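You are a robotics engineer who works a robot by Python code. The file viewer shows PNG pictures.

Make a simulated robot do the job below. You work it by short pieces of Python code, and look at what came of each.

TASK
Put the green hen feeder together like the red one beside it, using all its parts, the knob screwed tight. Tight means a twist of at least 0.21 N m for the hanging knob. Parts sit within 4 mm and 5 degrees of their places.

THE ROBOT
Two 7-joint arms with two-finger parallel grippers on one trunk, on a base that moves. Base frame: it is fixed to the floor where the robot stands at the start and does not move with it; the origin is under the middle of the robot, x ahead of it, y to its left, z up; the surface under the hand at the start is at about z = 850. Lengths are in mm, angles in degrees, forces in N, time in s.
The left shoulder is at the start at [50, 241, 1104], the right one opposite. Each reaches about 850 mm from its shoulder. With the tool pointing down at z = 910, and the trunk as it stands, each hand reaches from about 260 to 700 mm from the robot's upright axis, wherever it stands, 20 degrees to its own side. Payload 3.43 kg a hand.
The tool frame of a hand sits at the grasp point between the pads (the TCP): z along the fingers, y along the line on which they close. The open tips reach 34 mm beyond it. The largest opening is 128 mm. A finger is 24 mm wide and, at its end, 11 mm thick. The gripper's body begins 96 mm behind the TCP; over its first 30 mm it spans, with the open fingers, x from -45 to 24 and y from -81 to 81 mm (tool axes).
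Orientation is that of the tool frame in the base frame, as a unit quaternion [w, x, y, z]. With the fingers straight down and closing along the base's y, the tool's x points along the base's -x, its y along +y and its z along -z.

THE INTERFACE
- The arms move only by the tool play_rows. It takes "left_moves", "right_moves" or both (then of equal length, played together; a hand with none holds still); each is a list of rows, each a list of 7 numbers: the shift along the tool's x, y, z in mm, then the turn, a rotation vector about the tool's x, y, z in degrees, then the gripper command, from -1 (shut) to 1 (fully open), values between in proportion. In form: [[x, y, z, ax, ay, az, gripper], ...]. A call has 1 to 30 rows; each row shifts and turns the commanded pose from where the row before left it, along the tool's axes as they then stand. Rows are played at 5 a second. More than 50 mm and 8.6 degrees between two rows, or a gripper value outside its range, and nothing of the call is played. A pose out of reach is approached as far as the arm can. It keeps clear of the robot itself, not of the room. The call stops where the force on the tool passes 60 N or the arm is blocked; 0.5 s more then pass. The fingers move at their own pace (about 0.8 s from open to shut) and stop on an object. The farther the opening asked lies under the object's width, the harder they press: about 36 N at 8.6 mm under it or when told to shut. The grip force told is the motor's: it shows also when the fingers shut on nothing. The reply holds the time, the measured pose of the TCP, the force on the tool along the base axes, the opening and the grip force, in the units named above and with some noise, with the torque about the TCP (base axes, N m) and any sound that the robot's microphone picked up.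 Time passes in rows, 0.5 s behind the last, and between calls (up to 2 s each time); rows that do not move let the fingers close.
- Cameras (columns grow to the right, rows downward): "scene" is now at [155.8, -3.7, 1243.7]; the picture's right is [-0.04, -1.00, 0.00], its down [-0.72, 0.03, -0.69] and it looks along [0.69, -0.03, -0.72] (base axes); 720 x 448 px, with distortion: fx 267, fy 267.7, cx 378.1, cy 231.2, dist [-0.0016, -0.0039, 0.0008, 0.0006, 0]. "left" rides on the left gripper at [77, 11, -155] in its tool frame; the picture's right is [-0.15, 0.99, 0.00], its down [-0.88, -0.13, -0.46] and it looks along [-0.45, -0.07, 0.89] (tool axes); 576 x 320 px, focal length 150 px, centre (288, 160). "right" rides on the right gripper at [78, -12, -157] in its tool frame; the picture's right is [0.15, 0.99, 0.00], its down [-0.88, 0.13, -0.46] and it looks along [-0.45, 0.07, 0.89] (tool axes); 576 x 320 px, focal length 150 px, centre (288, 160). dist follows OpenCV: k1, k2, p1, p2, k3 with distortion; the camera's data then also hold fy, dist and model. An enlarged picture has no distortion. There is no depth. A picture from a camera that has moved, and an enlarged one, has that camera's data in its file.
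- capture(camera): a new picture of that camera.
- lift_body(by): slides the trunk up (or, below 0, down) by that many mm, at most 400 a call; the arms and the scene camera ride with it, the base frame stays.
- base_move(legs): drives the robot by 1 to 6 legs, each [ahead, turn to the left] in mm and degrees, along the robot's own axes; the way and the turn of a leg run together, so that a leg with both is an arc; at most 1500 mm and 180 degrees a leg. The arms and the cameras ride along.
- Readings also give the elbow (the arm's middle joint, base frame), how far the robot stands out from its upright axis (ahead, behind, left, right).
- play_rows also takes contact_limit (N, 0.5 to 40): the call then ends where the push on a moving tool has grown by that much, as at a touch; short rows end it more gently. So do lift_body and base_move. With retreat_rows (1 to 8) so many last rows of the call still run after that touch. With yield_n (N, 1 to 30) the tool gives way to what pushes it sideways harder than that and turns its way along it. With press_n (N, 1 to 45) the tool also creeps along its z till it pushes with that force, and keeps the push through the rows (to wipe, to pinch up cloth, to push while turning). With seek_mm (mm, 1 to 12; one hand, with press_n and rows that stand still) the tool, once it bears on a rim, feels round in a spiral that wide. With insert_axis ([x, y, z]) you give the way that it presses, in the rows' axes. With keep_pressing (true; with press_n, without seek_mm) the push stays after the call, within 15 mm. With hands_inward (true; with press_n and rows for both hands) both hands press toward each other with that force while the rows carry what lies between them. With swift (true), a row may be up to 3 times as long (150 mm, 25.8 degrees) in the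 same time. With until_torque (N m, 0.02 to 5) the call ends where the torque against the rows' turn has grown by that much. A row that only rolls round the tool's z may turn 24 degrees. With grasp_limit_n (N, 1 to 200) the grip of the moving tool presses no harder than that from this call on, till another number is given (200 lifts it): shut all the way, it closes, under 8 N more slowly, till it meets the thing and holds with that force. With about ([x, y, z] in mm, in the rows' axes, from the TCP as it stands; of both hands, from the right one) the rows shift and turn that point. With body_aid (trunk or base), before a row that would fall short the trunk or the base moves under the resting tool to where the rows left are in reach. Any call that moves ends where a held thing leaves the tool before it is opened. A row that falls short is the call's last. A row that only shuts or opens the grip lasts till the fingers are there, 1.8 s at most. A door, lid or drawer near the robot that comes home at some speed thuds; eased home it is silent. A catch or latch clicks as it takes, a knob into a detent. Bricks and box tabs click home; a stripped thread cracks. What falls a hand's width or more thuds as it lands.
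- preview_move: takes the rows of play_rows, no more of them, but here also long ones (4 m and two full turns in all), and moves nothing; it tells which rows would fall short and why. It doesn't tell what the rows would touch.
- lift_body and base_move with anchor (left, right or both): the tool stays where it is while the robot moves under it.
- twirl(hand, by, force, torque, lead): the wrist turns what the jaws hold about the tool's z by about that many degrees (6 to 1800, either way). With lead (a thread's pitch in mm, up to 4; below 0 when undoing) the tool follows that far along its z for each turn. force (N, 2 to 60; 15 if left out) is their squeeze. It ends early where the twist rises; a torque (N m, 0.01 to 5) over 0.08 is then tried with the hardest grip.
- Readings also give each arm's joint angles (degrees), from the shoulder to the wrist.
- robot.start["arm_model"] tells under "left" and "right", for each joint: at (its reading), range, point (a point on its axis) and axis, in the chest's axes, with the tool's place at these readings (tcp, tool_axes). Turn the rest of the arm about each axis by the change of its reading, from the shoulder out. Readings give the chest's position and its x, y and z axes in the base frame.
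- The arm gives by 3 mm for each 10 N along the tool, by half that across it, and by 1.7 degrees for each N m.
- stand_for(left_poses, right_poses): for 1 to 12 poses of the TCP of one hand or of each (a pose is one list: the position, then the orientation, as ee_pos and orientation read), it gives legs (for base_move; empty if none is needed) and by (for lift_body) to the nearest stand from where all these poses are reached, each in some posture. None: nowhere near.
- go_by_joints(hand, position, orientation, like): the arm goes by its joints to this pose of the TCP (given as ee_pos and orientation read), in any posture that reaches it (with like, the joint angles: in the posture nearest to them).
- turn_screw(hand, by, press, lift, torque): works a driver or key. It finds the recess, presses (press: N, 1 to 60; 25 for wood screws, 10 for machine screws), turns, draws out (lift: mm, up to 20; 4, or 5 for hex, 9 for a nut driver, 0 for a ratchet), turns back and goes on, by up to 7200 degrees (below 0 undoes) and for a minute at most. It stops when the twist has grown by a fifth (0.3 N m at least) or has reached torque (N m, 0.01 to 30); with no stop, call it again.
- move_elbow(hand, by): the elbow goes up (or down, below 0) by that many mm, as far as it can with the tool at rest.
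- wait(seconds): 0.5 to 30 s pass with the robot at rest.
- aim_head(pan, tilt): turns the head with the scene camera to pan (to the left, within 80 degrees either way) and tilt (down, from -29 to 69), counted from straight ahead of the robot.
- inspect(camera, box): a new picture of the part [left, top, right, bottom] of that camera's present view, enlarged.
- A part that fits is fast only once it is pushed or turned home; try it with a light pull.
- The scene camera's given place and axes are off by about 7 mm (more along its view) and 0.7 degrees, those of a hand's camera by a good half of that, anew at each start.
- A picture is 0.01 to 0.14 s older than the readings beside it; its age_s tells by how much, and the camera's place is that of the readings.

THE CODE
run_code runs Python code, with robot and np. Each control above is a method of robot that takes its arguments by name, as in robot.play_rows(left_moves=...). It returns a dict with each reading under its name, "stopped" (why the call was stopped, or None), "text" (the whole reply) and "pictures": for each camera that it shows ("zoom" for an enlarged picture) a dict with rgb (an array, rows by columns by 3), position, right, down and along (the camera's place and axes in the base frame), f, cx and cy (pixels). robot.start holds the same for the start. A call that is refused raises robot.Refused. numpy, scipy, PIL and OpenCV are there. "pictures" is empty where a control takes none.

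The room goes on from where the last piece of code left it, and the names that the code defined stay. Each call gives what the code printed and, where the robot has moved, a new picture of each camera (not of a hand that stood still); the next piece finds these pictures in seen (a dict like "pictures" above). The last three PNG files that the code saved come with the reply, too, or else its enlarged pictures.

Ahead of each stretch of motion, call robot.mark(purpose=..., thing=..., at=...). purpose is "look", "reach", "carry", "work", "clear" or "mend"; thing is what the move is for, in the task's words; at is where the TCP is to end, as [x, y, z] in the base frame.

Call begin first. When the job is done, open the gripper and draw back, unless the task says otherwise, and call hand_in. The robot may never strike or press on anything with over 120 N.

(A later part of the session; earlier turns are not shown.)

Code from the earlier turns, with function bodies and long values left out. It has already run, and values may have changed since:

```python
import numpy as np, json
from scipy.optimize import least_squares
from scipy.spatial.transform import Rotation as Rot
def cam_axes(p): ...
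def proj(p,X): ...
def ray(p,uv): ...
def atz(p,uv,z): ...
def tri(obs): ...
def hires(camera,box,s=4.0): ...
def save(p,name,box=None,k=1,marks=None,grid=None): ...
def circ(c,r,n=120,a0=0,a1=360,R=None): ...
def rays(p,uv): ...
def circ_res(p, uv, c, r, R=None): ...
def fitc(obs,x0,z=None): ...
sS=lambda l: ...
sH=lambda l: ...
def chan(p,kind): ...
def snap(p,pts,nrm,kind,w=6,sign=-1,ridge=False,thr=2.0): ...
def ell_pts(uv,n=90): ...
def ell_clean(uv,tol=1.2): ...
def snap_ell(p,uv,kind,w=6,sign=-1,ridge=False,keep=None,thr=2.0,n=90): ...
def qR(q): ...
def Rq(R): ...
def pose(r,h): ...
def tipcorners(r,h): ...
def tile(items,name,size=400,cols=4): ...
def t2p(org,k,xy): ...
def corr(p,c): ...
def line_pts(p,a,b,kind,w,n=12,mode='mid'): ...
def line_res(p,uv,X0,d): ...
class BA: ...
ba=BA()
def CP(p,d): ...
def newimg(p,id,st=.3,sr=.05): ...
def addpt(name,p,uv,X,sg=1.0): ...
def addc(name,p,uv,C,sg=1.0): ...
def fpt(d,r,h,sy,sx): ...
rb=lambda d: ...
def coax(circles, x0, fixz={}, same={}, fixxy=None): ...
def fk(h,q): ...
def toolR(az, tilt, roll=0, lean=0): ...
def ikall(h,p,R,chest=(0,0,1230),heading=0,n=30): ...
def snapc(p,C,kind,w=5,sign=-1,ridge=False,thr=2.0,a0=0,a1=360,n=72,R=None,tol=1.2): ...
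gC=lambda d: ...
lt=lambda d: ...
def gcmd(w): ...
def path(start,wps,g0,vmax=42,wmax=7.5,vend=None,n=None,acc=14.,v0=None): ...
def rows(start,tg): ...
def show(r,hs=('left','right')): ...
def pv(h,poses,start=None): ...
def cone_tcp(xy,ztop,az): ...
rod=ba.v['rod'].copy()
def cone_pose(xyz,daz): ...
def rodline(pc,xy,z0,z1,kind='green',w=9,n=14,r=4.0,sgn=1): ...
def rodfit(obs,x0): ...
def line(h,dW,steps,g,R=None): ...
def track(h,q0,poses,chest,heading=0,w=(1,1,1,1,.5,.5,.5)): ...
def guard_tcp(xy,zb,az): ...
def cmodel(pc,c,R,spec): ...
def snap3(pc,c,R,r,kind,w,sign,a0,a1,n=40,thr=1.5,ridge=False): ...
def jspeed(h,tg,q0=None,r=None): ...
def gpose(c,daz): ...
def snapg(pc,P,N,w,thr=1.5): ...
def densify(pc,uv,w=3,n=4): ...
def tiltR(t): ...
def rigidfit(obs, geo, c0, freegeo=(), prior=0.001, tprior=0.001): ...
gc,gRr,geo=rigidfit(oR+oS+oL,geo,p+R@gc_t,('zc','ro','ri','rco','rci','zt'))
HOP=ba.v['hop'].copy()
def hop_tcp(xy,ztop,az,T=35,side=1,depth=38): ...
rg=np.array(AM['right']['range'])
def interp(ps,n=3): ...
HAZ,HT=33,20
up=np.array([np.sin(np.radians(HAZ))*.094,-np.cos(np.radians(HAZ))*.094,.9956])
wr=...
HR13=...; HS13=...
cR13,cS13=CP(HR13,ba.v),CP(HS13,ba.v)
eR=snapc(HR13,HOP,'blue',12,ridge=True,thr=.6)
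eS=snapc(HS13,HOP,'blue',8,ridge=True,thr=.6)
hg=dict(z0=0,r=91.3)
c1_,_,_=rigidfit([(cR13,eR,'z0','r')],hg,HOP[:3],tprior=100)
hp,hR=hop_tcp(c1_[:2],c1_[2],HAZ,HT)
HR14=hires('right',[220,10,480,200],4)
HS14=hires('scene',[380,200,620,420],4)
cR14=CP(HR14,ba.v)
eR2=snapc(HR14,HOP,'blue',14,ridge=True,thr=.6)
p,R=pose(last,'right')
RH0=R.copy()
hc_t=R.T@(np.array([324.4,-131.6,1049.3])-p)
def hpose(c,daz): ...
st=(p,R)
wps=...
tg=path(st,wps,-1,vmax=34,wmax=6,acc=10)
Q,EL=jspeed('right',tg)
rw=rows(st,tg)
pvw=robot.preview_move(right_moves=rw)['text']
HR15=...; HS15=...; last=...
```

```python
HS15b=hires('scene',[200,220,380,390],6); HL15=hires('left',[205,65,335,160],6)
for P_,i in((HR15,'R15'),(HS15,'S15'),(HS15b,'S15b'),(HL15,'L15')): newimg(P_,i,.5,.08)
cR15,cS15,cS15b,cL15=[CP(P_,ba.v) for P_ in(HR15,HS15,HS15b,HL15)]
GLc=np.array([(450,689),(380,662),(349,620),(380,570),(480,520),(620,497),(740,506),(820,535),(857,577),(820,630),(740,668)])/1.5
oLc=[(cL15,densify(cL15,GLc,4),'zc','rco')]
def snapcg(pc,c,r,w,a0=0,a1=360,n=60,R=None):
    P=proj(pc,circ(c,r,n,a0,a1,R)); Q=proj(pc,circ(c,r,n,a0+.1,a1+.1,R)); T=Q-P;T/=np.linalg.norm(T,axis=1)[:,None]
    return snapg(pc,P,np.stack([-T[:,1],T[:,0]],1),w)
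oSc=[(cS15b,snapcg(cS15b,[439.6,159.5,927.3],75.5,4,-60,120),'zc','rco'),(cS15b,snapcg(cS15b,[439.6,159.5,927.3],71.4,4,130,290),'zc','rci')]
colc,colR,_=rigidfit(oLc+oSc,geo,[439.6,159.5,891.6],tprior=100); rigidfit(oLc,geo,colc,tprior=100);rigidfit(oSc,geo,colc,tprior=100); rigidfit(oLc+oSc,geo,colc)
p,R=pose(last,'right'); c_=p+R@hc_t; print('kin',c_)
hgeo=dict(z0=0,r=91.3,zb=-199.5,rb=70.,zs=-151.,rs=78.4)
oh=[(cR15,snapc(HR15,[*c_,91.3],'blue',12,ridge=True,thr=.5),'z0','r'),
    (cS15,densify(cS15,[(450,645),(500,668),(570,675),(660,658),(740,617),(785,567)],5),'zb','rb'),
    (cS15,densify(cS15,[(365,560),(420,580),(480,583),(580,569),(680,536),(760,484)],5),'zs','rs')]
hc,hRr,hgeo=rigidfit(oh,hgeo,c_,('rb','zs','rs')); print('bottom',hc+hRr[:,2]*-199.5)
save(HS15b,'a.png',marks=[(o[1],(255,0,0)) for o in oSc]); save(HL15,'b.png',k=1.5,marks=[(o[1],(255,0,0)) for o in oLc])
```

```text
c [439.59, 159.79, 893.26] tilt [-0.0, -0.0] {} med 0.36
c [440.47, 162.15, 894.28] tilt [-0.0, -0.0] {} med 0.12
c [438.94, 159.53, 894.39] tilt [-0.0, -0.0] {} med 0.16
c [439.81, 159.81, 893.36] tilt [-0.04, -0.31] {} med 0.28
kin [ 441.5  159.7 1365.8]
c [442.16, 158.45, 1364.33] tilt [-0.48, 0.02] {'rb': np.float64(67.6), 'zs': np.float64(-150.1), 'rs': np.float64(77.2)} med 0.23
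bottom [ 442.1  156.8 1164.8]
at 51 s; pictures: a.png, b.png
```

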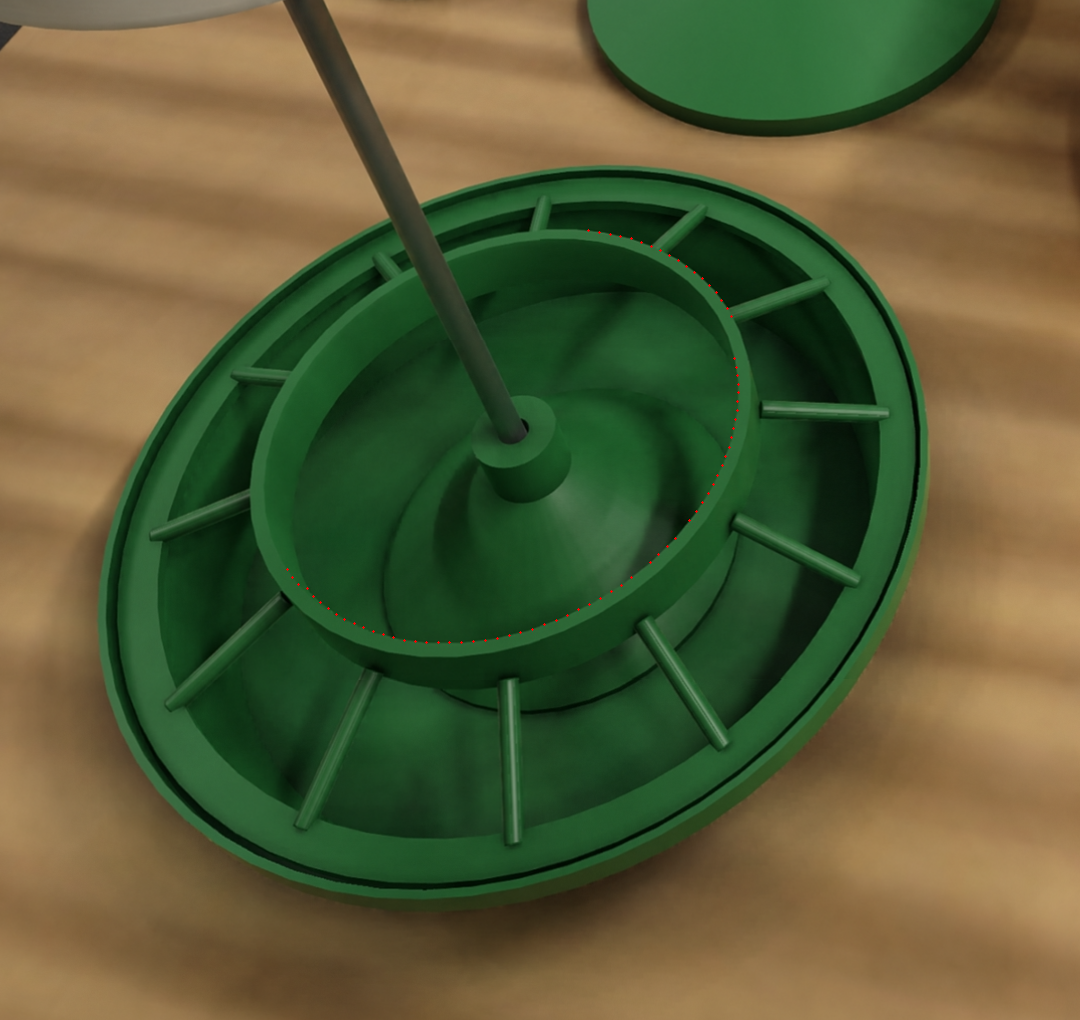

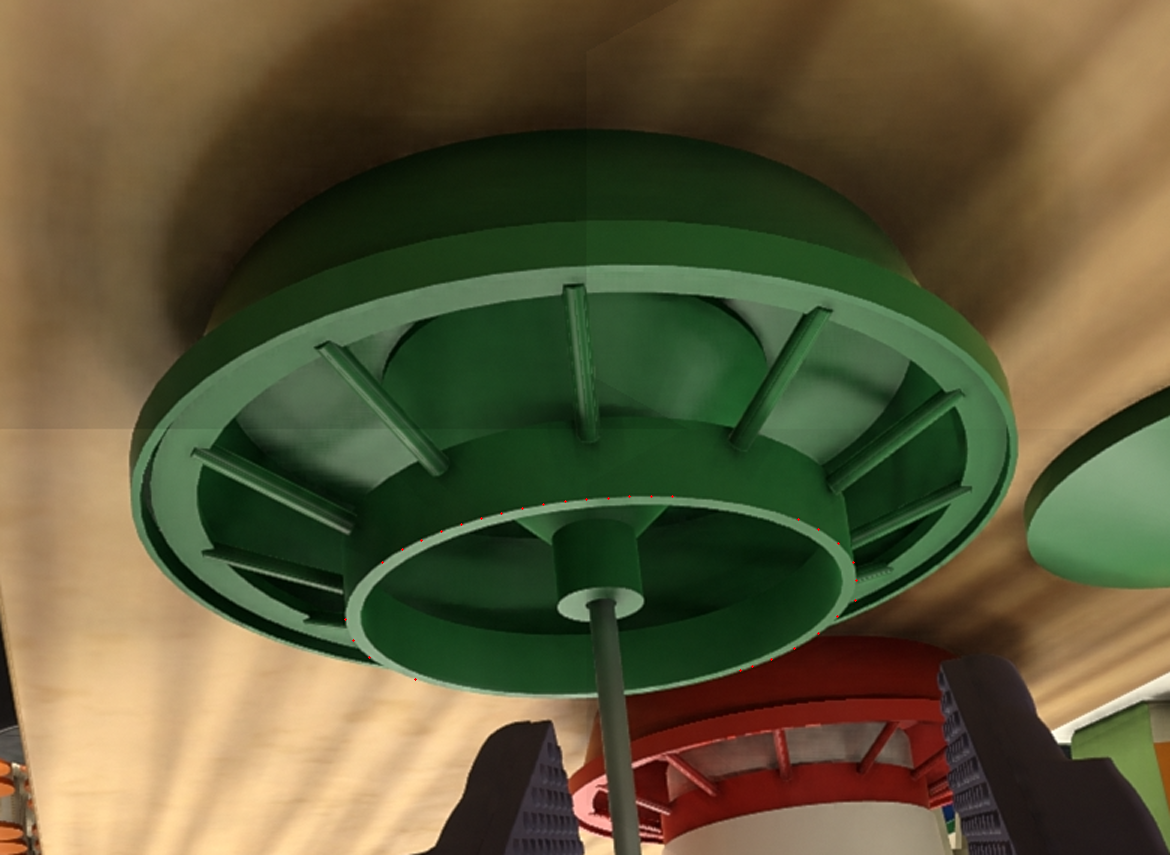

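```python
p,R=pose(last,'right'); hb=hc+hRr[:,2]*-199.5; hb_t=R.T@(hb-p); Rlev=hRr.T@R
pe=np.array([439.6,159.8,942.])-Rlev@hb_t
tg=path((p,R),[(pe+[0,0,130],Rlev,-1),(pe,Rlev,-1)],-1,vmax=30,acc=11); rw=rows((p,R),tg); print(len(rw),robot.preview_move(right_moves=rw)['text'])
robot.mark(purpose='carry',thing='hopper',at=(pe-[0,0,62]).tolist())
last=robot.play_rows(right_moves=rw); show(last,['right']); print(pe)
HR16=hires('right',[220,10,480,200],4); HS16=hires('scene',[160,130,380,390],4); HL16=hires('left',[205,65,345,205],6)
save(HR16,'a.png'); save(HS16,'b.png'); save(HL16,'c.png',k=1.3)
```

```text
11 every row is in reach
t 53.9 stopped None
right [ 479.    81.6 1139.1] az 45.2 tilt 20.7 y [-0.493  0.864  0.1  ] F [0.0, 0.2, -1.7] T [-0.13, -0.1, -0.03] w 3.9 ff 36.1 
   q [114.5, 8.1, -95.7, 85.9, -76.9, 72.4, -130.5] elbow [332.1, -265.2, 1352.6]
chest [0.8, -0.9, 1226.4] base [0.1, -0.1, 0.1] [("right joints allow a turn about the tool's z of", [340.0, -40.0])]
[ 479.9   80.1 1140.9]
at 54 s; pictures: scene, right, a.png, b.png, c.png
```

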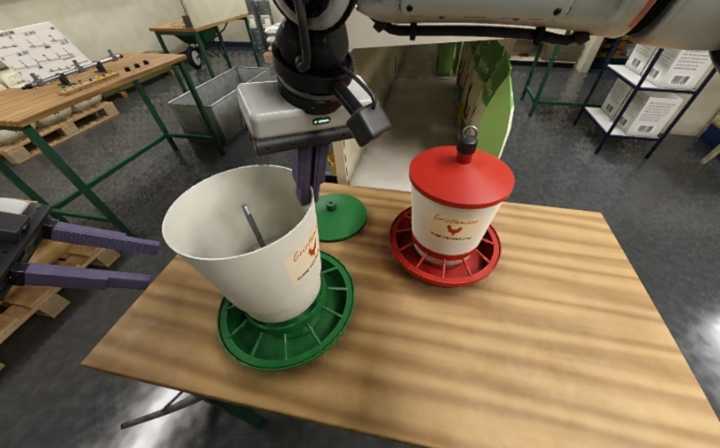

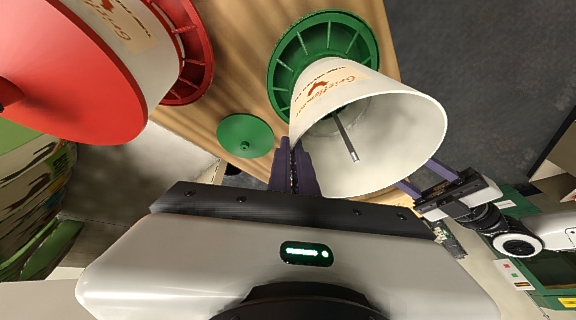

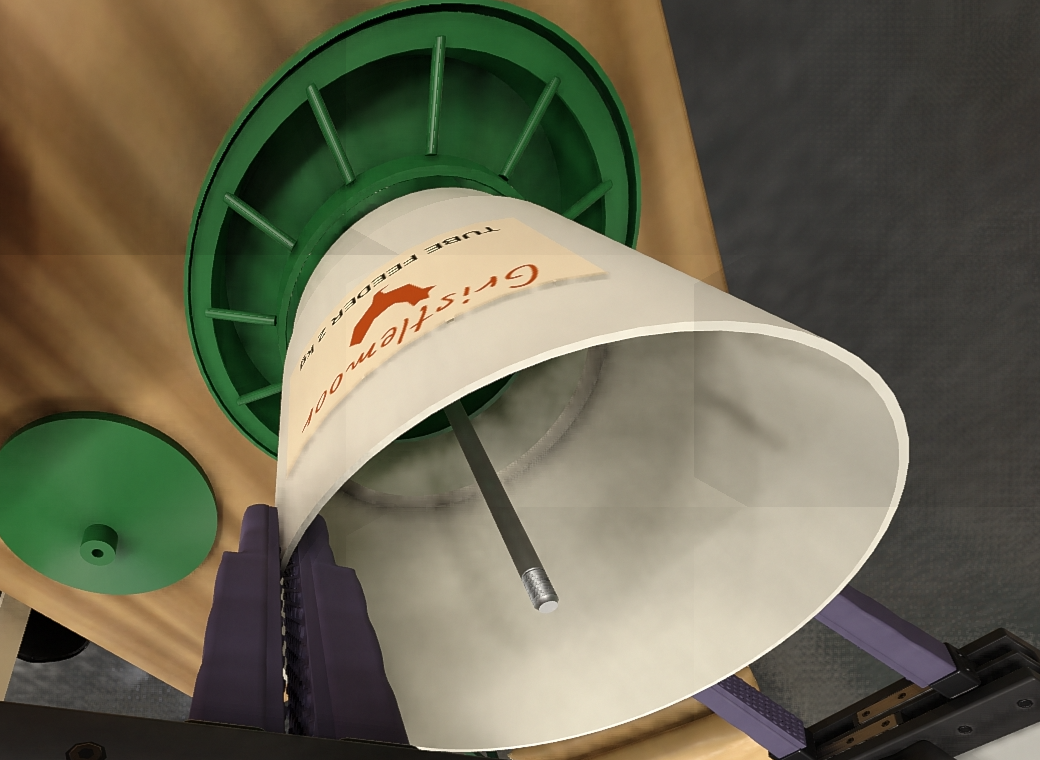

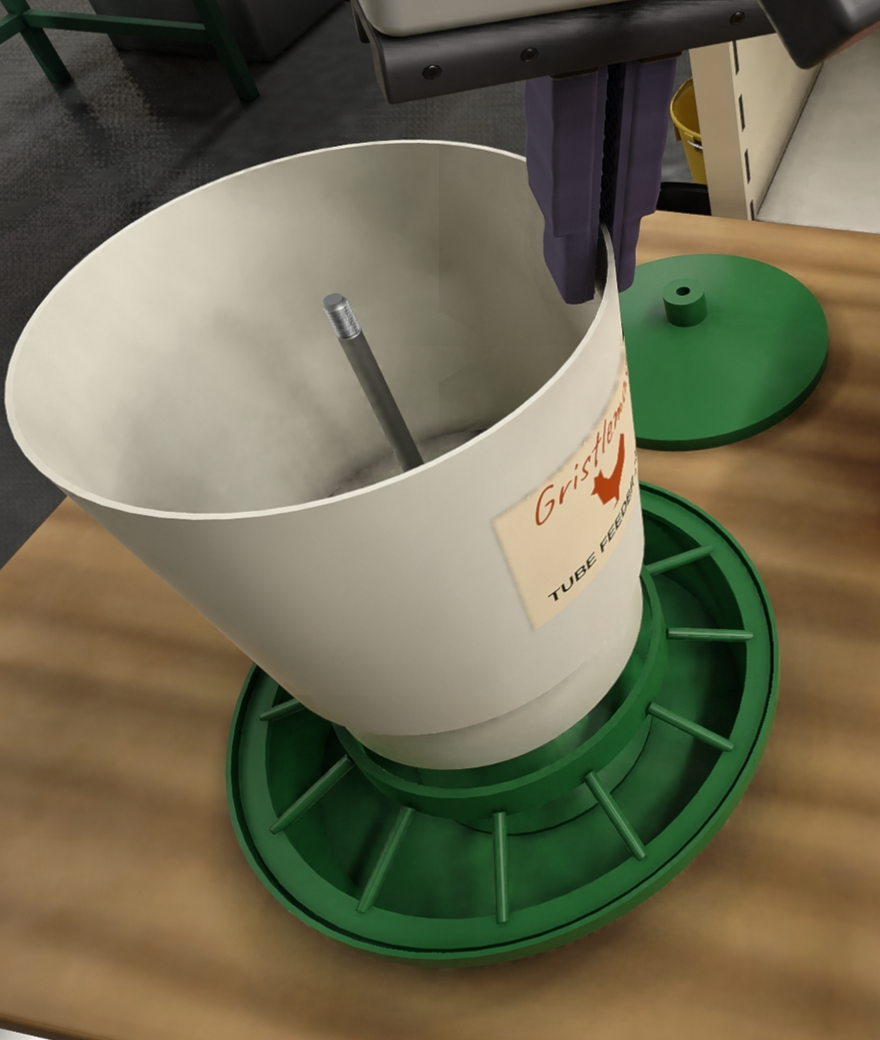

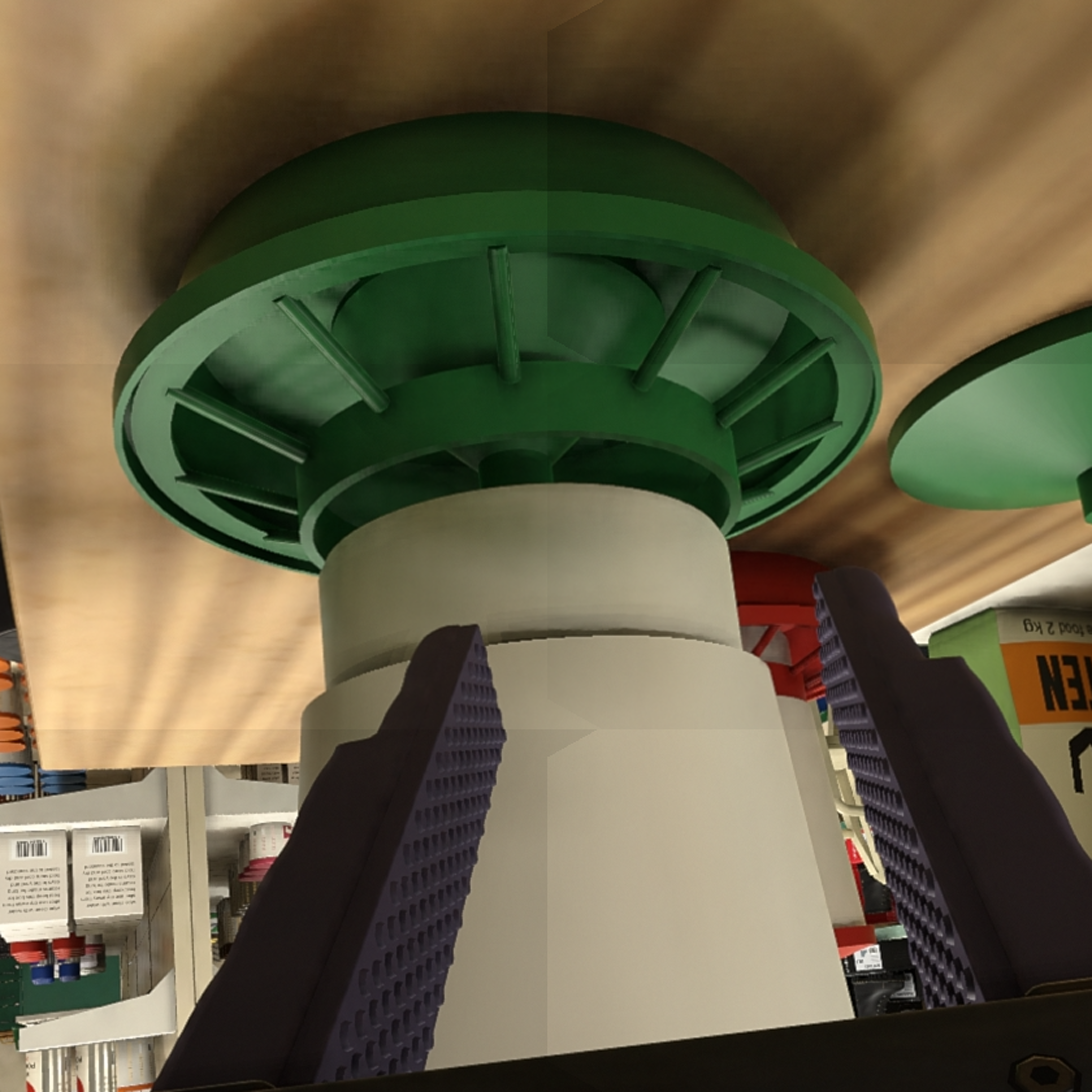

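```python
for P_,i in((HR16,'R16'),(HS16,'S16'),(HL16,'L16')): newimg(P_,i,.5,.08)
cR16,cS16,cL16=[CP(P_,ba.v) for P_ in(HR16,HS16,HL16)]
p,R=pose(last,'right'); b_=p+R@hb_t; c_=b_+[0,0,199.5]; print('kin bottom',b_)
ohR=[(cR16,snapc(HR16,[*c_,91.3],'blue',12,ridge=True,thr=.5),'z0','r'),(cR16,densify(cR16,[(325,258),(370,212),(420,191),(450,188),(485,193)],4),'zb','rb')]
ohS=[(cS16,snapc(HS16,[*c_,91.3],'blue',10,ridge=True,thr=.5),'z0','r'),(cS16,densify(cS16,[(360,744),(400,763),(450,769),(520,757),(590,714),(630,660)],4),'zb','rb')]
ohL=[(cL16,densify(cL16,np.array([(323,565),(360,527),(450,495),(560,483),(660,493),(715,522)])/1.3,4),'zb','rb')]
hc,hRr,hgeo=rigidfit(ohR+ohS+ohL,hgeo,c_,('rb',)); print('bottom',hc+hRr[:,2]*-199.5)
cg=dict(geo); 
oc=[(cL16,densify(cL16,np.array([(303,550),(305,515),(350,477),(440,443),(550,431),(650,440),(715,467),(741,505)])/1.3,3),'zc','rco'),
    (cS16,densify(cS16,[(345,745),(380,778),(440,789),(500,783),(570,752),(625,700),(650,640)],3),'zc','rci')]
rigidfit(oc,geo,colc,tprior=100)
print('rod tip',tri([(cR16,(548,607)),(cS16,(334,300))]))
save(HS16,'b.png',marks=[(o[1],(255,0,0)) for o in ohS]+[(oc[1][1],(255,255,0)),(proj(cS16,circ([439.6,159.8,941],hgeo['rb'],60)),(0,0,255))]); save(HL16,'c.png',k=1.3,marks=[(ohL[0][1],(255,0,0)),(oc[0][1],(255,255,0))])
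```

```text
kin bottom [437.6 161.2 940.4]
c [438.46, 161.09, 1141.14] tilt [-0.15, 0.03] {'rb': np.float64(67.6)} med 1.05
bottom [438.4 160.6 941.6]
c [440.03, 159.51, 893.08] tilt [0.0, 0.0] {} med 0.39
rod tip (array([ 440.4,  160.8, 1138.3]), [1.3, 1.3])
at 54 s; pictures: b.png, c.png
```

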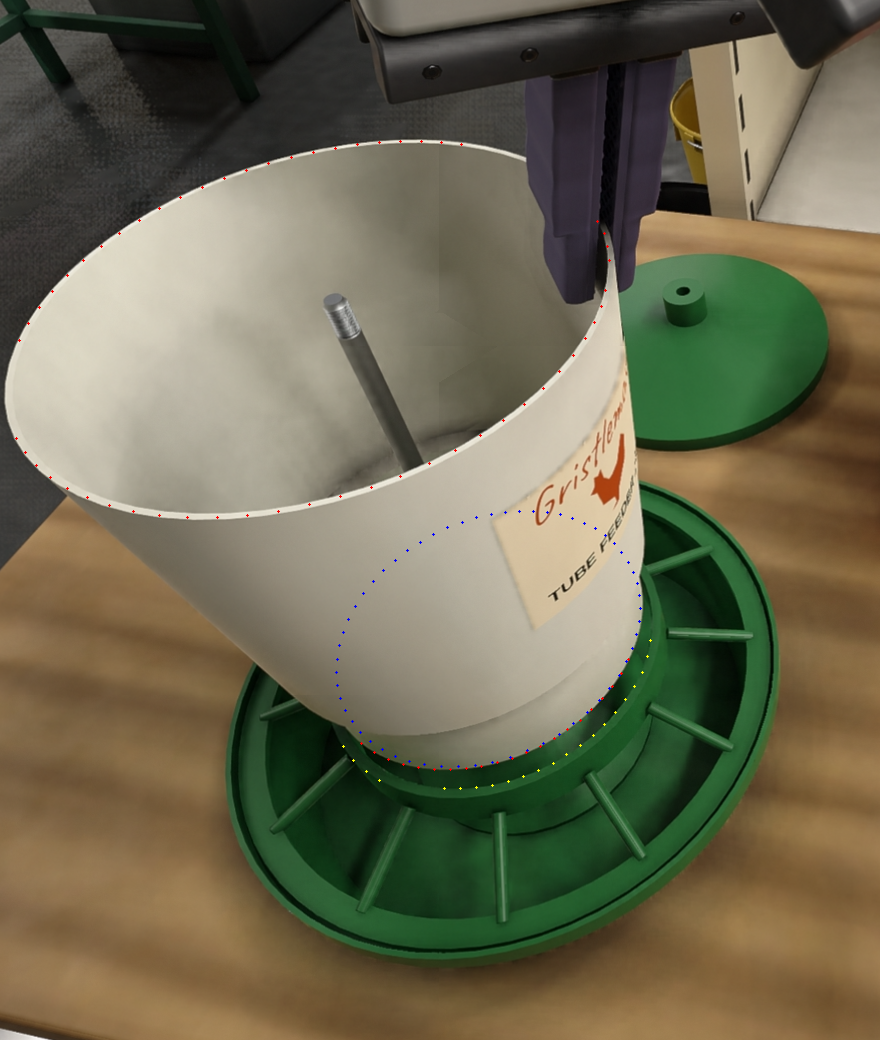

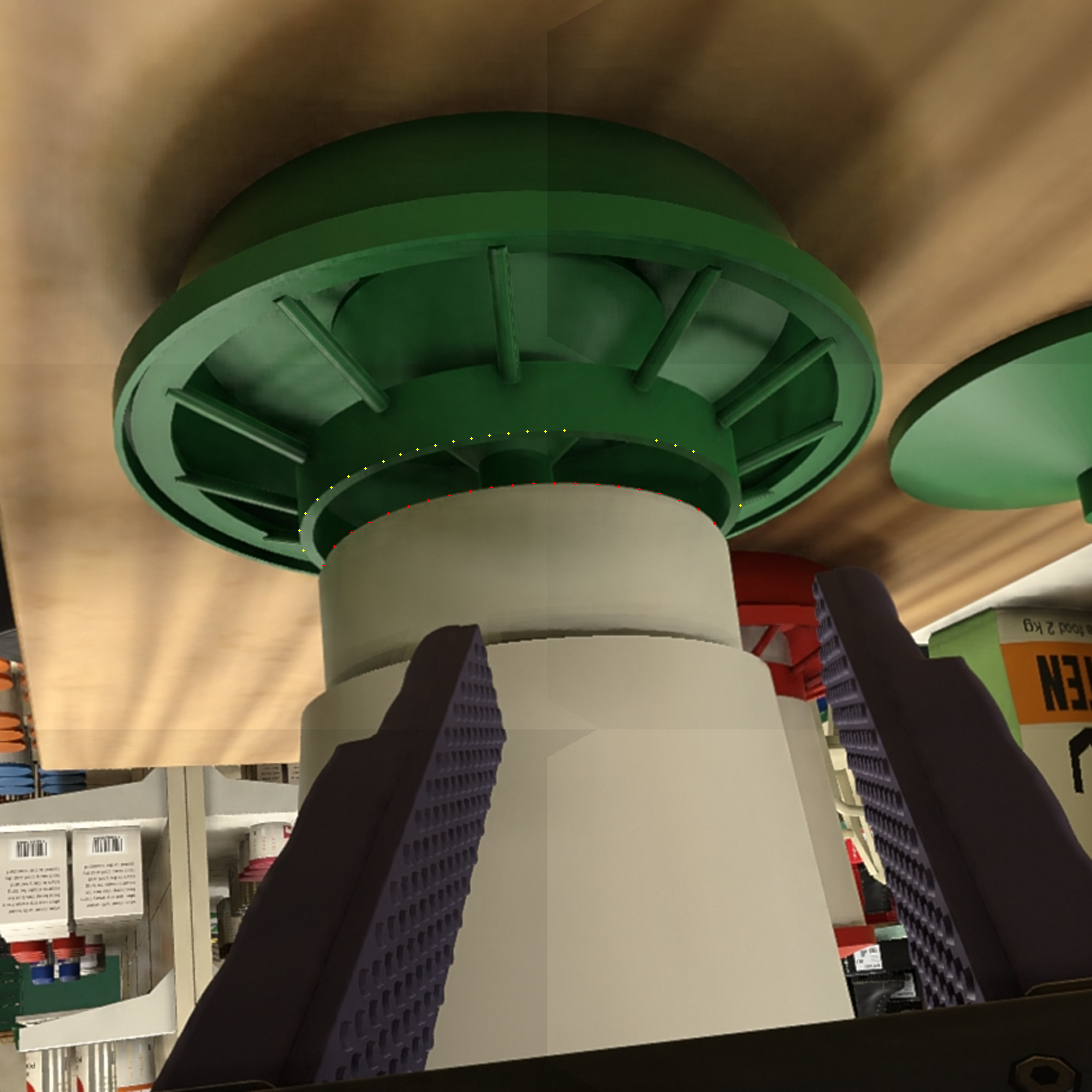

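```python
p,R=pose(last,'right')
rw=line('right',[1.2,-0.9,-5],[1],-1)+line('right',[0,0,-1],[10,10,10,10,8,5,3,2,2,2],-1)
robot.mark(purpose='carry',thing='hopper',at=(p+[1.2,-.9,-62]).tolist())
last=robot.play_rows(right_moves=rw,contact_limit=4); show(last,['right'])
p,R=pose(last,'right'); print(p+R@hb_t)
HR17=hires('right',[220,10,480,200],4); HS17=hires('scene',[160,130,380,390],4); HL17=hires('left',[205,65,345,205],6)
save(HR17,'a.png'); save(HS17,'b.png'); save(HL17,'c.png',k=1.3)
```

```text
t 57.7 stopped stopped in row 11 (right hand): the force on the tool changed by as much as was asked; the commanded pose now lies on the row's line, as far along as the tool got
right [ 479.8   77.9 1077.8] az 45.5 tilt 20.7 y [-0.495  0.863  0.102] F [-0.8, -0.3, -2.0] T [-0.14, -0.07, -0.01] w 3.9 ff 35.9 
   q [109.4, 8.8, -99.9, 90.0, -83.0, 66.4, -127.1] elbow [344.0, -267.7, 1324.0]
chest [0.6, 0.1, 1224.8] base [0.1, -0.1, 0.1] [("right joints allow a turn about the tool's z of", [340.0, -40.0]), ('stopped in row 11 (right hand)', "the force on the tool changed by as much as was asked; the commanded pose now lies on the row's line, as far along as the tool got")]
[438.1 157.7 879.2]
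at 58 s; pictures: scene, right, a.png, b.png, c.png
```

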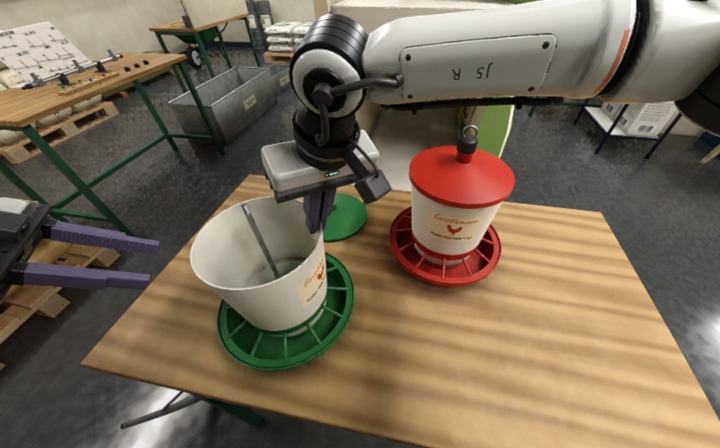

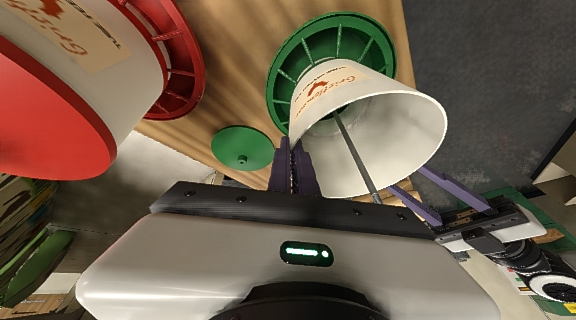

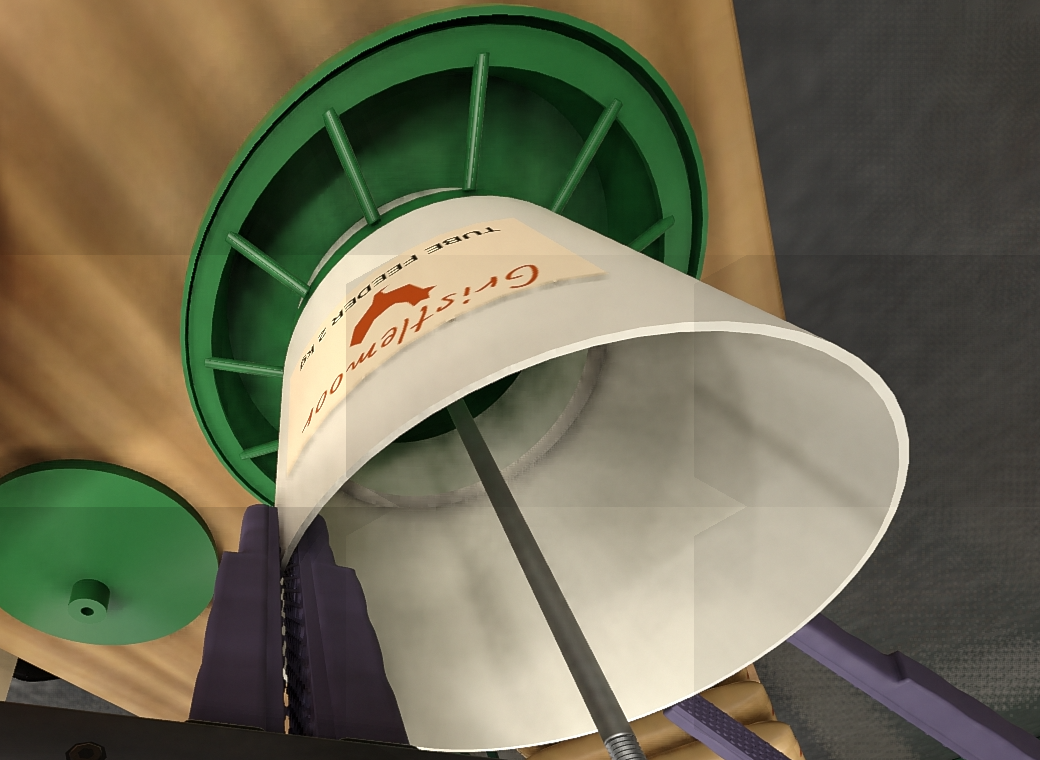

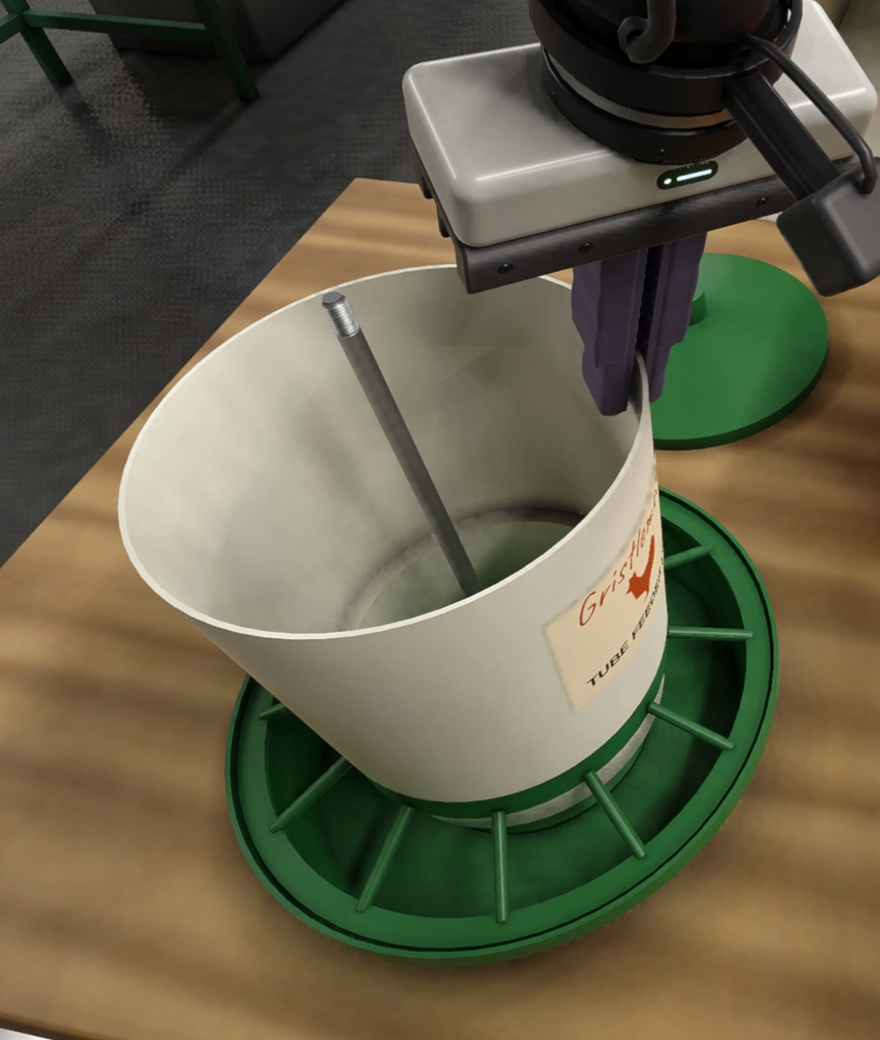

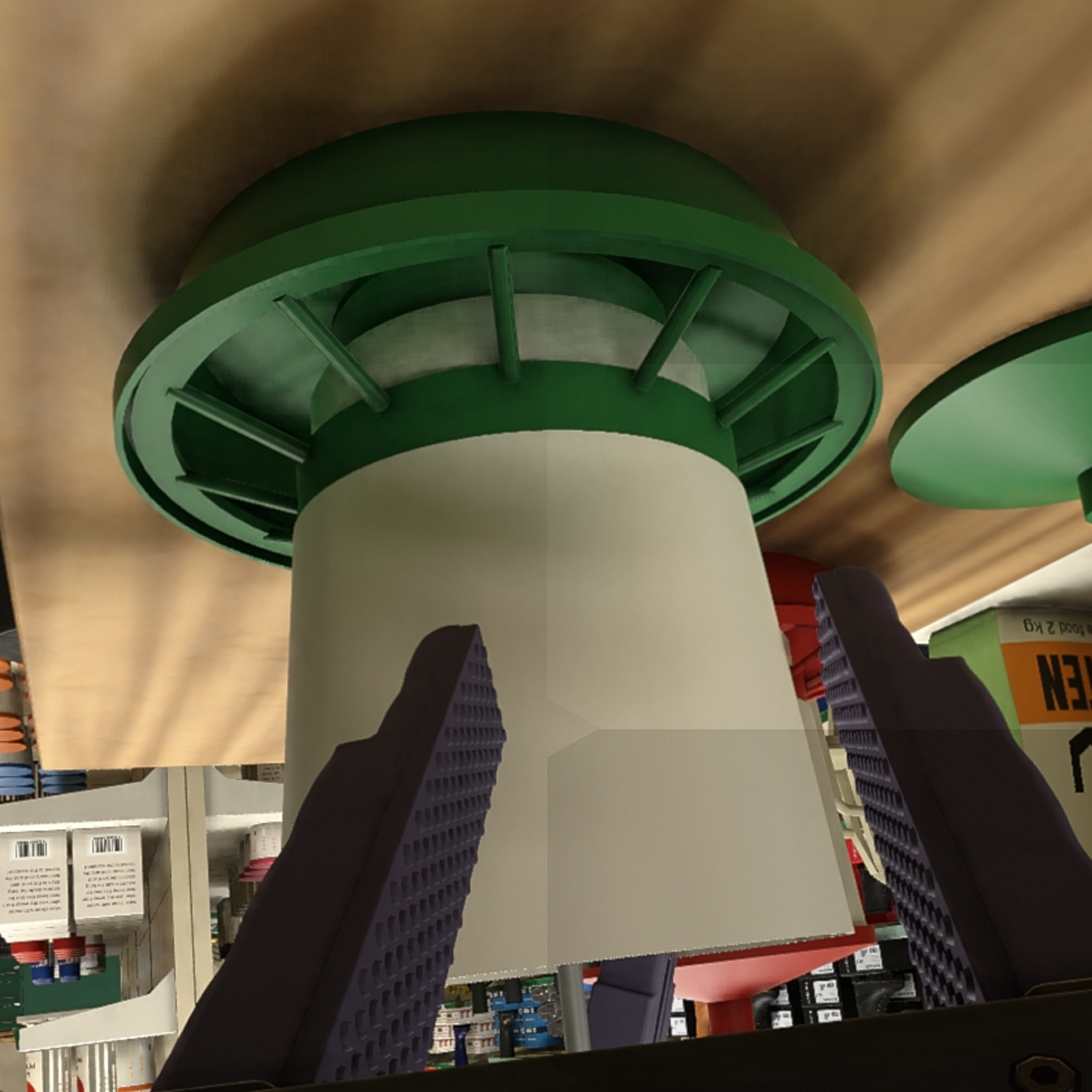

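```python
for P_,i in((HR17,'R17'),(HS17,'S17'),(HL17,'L17')): newimg(P_,i,.5,.08)
cR17,cS17,cL17=[CP(P_,ba.v) for P_ in(HR17,HS17,HL17)]
c_=np.array([439,159,1079.])
oR_=[(cR17,snapc(HR17,[*c_,91.3],'blue',12,ridge=True,thr=.5),'z0','r')]; oS_=[(cS17,snapc(HS17,[*c_,91.3],'blue',10,ridge=True,thr=.5),'z0','r')]
print(len(oR_[0][1]),len(oS_[0][1]))
a,_,_=rigidfit(oR_,hgeo,c_); b,_,_=rigidfit(oS_,hgeo,c_); rigidfit(oR_+oS_,hgeo,c_)
rr_=rodline(cR17,rod,1020,1110,w=8); rs=rodline(cS17,rod,1010,1115,w=7); rl=rodline(cL17,rod,1100,1118,w=7,n=5)
print(rr_[:,2],rs[:,2],rl[:,2])
print(rodfit([(cR17,rr_),(cS17,rs),(cL17,rl)],rod[:2]))
for nm,pc,uv,cc in(('R',cR17,rr_,a),('S',cS17,rs,b)):
    v_=cc[:2]-pc['position'][:2]; l=np.array([-v_[1],v_[0]])/np.linalg.norm(v_)
    s=least_squares(lambda x:line_res(pc,uv[:,:2],[*(cc[:2]+x[0]*l),1000],[0,0,1]),[0.],loss='cauchy'); print(nm,'rod - rim centre along',np.round(l,2),np.round(s.x,2))
```

```text
39 58
c [438.67, 160.4, 1079.02] tilt [-0.06, -0.1] {} med 0.13
c [440.23, 159.51, 1077.97] tilt [-0.1, -0.01] {} med 0.12
c [439.0, 158.66, 1079.63] tilt [-0.2, 0.31] {} med 0.49
[3.9 3.9 3.9 3.9 3.9 3.9 3.9 3.9 3.9 3.9 3.9 3.9 3.9 3.9] [3.7 3.5 3.8 3.9 3.8 3.9 3.9 3.9 3.9 3.9 3.9 3.9 3.9 3.9] [4.1 4.  3.7 3.7 3.7]
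(array([438. , 159.2]), np.float64(0.14136703438609644))
R rod - rim centre along [-0.9  0.3] [0.3]
S rod - rim centre along [-0.5  0.9] [0.9]
at 58 s; pictures: none, as the robot has not moved
```

```python
p,R=pose(last,'right'); p1=p+[0,0.9,0]
up=np.array([np.sin(np.radians(30))*.094,-np.cos(np.radians(30))*.094,.9956])
tg=[(p1,R,-1),(p1,R,gcmd(30))]+path((p1,R),[(p1+up*62,R,gcmd(36)),([405,-110,1215],toolR(28,28),gcmd(50))],gcmd(30),vmax=34,wmax=6)
Q,EL=jspeed('right',tg); print(np.minimum(Q-rg[:,0],rg[:,1]-Q).min(0))
rw=rows((p,R),tg); pvw=robot.preview_move(right_moves=rw)['text']; print(len(rw),pvw)
if pvw.startswith('every'):
    robot.mark(purpose='clear',thing='hopper',at=[405,-110,1215])
    last=robot.play_rows(right_moves=rw); show(last,['right'])
TL2=hires('left',[0,0,240,240],4); TR2=hires('right',[280,0,576,240],4)
save(TL2,'a.png',grid=100); save(TR2,'b.png',grid=100)
```

```text
[44.2 31.8 47.1 22.6 81.  32.9 40.2]
14 every row is in reach
t 61.3 stopped None
right [ 404.3 -108.5 1213.8] az 28.2 tilt 27.9 y [-0.472  0.882  0.001] F [-0.5, -0.3, -0.1] T [0.01, 0.01, -0.02] w 50.1 ff 0.0 
   q [126.7, 45.3, -89.3, 121.5, -75.4, 80.9, -128.8] elbow [235.2, -448.7, 1366.6]
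chest [1.1, 0.2, 1227.2] base [0.1, -0.1, 0.1] [("right joints allow a turn about the tool's z of", [320.0, -40.0])]
at 61 s; pictures: scene, right, a.png, b.png
```

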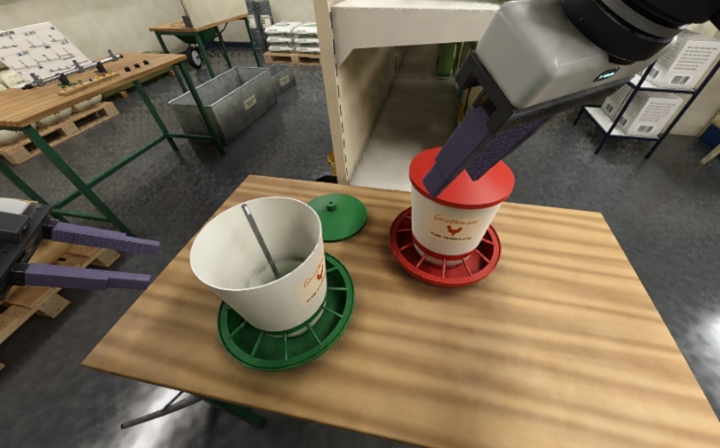

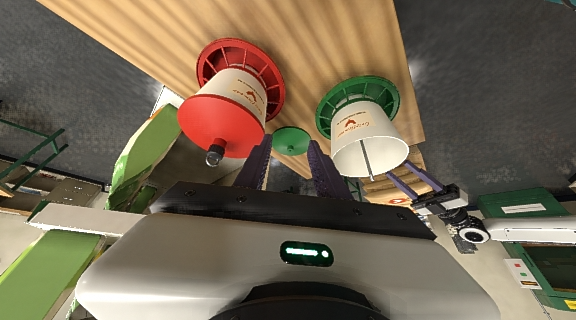

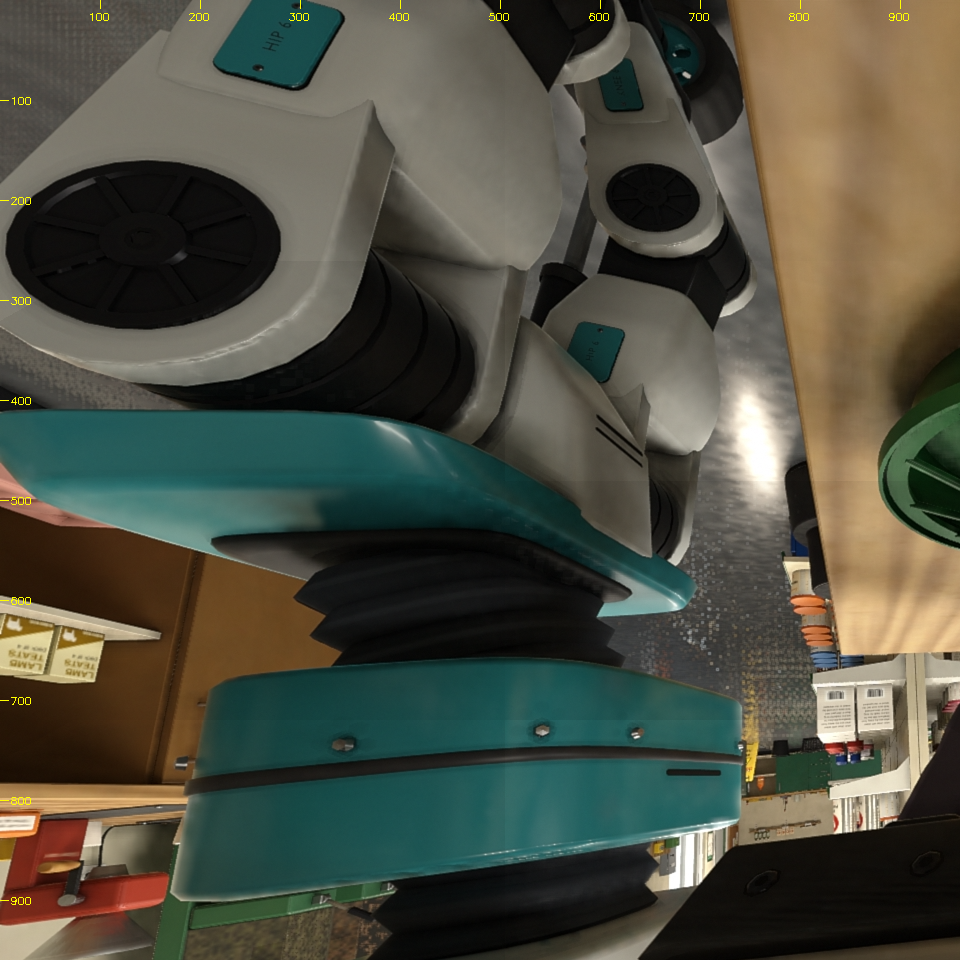

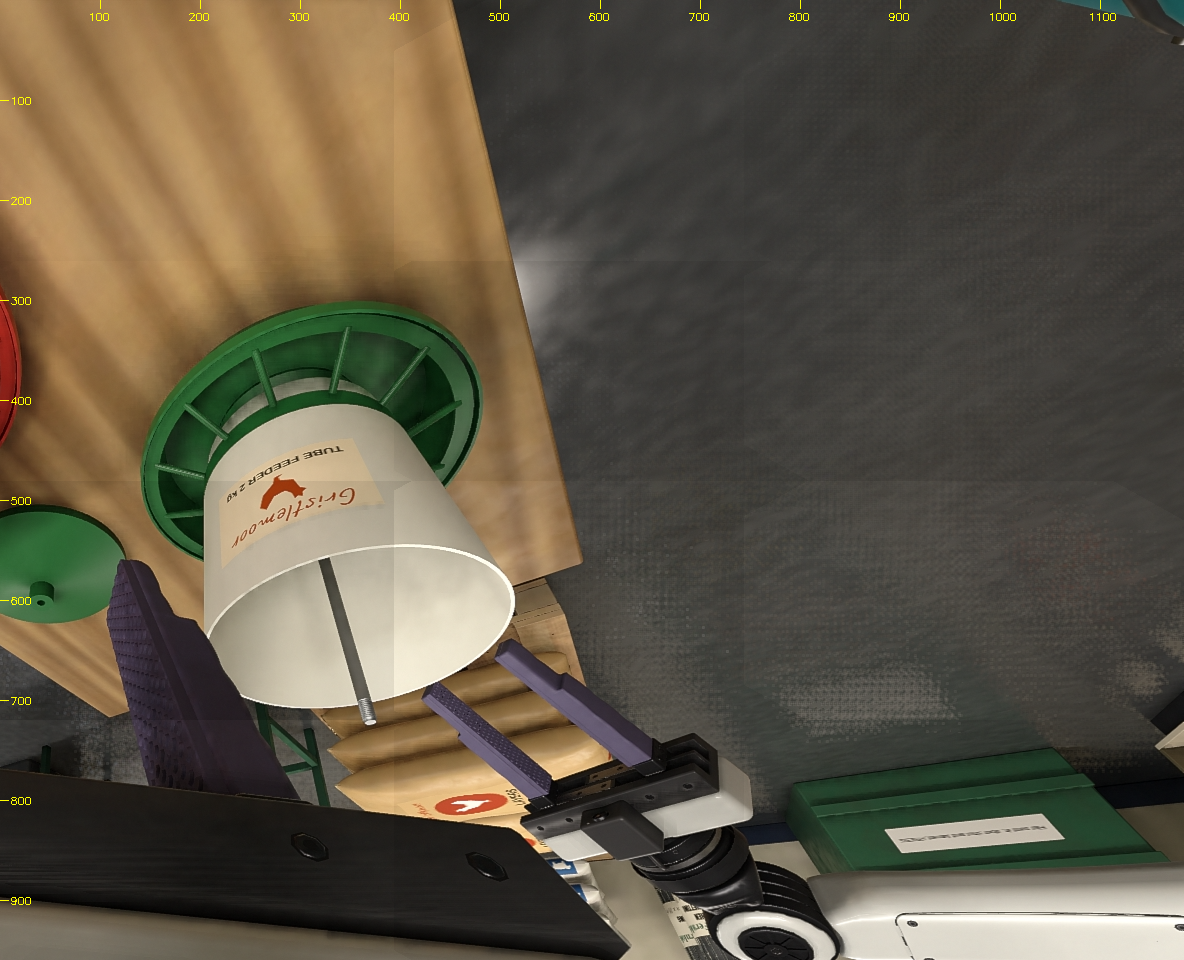

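```python
tl2=corr(TL2,ba.v['left'])
def aty(p,uv,y): d=ray(p,uv); return p['position']+d*(y-p['position'][1])/d[1]
print('pelvis',aty(tl2,(645,460),-40),aty(tl2,(650,555),-40),aty(tl2,(610,420),0))
print('right thigh',[aty(tl2,u,-165) for u in((700,452),(720,400),(692,540),(712,335))],'left thigh',[aty(tl2,u,100) for u in((525,270),(560,200),(500,410))])
print('teal plate',aty(tl2,(695,590),-120),'belt',aty(tl2,(742,750),-78),'knee',aty(tl2,(752,280),-180))
n=np.array([.975,-.222])
for ahead,turn in((70,-18),(60,-22),(80,-15),(50,-25)):
    th=np.radians(turn); b=ahead/th*np.array([np.sin(th),1-np.cos(th)]); Rz=np.array([[np.cos(th),-np.sin(th)],[np.sin(th),np.cos(th)]])
    sh=b+Rz@[50,241]
    print(ahead,turn,b,'shoulder',sh,'knob',np.hypot(*(sh-[738,284.7])).round(),'lid',np.hypot(*(sh-[722.6,100.6])).round(),'rod',np.hypot(*(sh-rod[:2])).round(),'gap',[round(220-n@(b+Rz@q)) for q in([95,165],[95,-165],[100,0])])
print(robot.stand_for(left_poses=[[738,284.7,886,*Rq(toolR(-20,0))],[722.6,100.6,919,*Rq(toolR(-20,10))],[439,160,1215,*Rq(toolR(-40,0))]])['text'])
```

```text
pelvis [ 73.1 -40.  762.3] [ 80.3 -40.  854.2] [ 67.5   0.  747.2]
right thigh [array([  59.6, -165. ,  683.4]), array([  78.4, -165. ,  617.3]), array([  54.3, -165. ,  789. ]), array([  68.6, -165. ,  531.5])] left thigh [array([ 69.1, 100. , 692.2]), array([ 86.1, 100. , 630.4]), array([ 62.8, 100. , 802.8])]
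teal plate [  79.1 -120.   861.6] belt [ 139.2  -78.  1030.3] knee [ 104.4 -180.   438.8]
70 -18 [ 68.9 -10.9] shoulder [190.9 202.8] knob 553.0 lid 541.0 rod 252.0 gap [41, 71, 51]
60 -22 [ 58.5 -11.4] shoulder [195.2 193.3] knob 550.0 lid 536.0 rod 246.0 gap [40, 93, 62]
80 -15 [ 79.1 -10.4] shoulder [189.8 209.4] knob 553.0 lid 544.0 rod 254.0 gap [39, 52, 41]
50 -25 [ 48.4 -10.7] shoulder [195.6 186.6] knob 551.0 lid 534.0 rod 245.0 gap [43, 112, 73]
legs: [[0.0, 63.4], [167.7, 0.0], [0.0, -93.4]]
by: -100.0
at 61 s; pictures: scene
```

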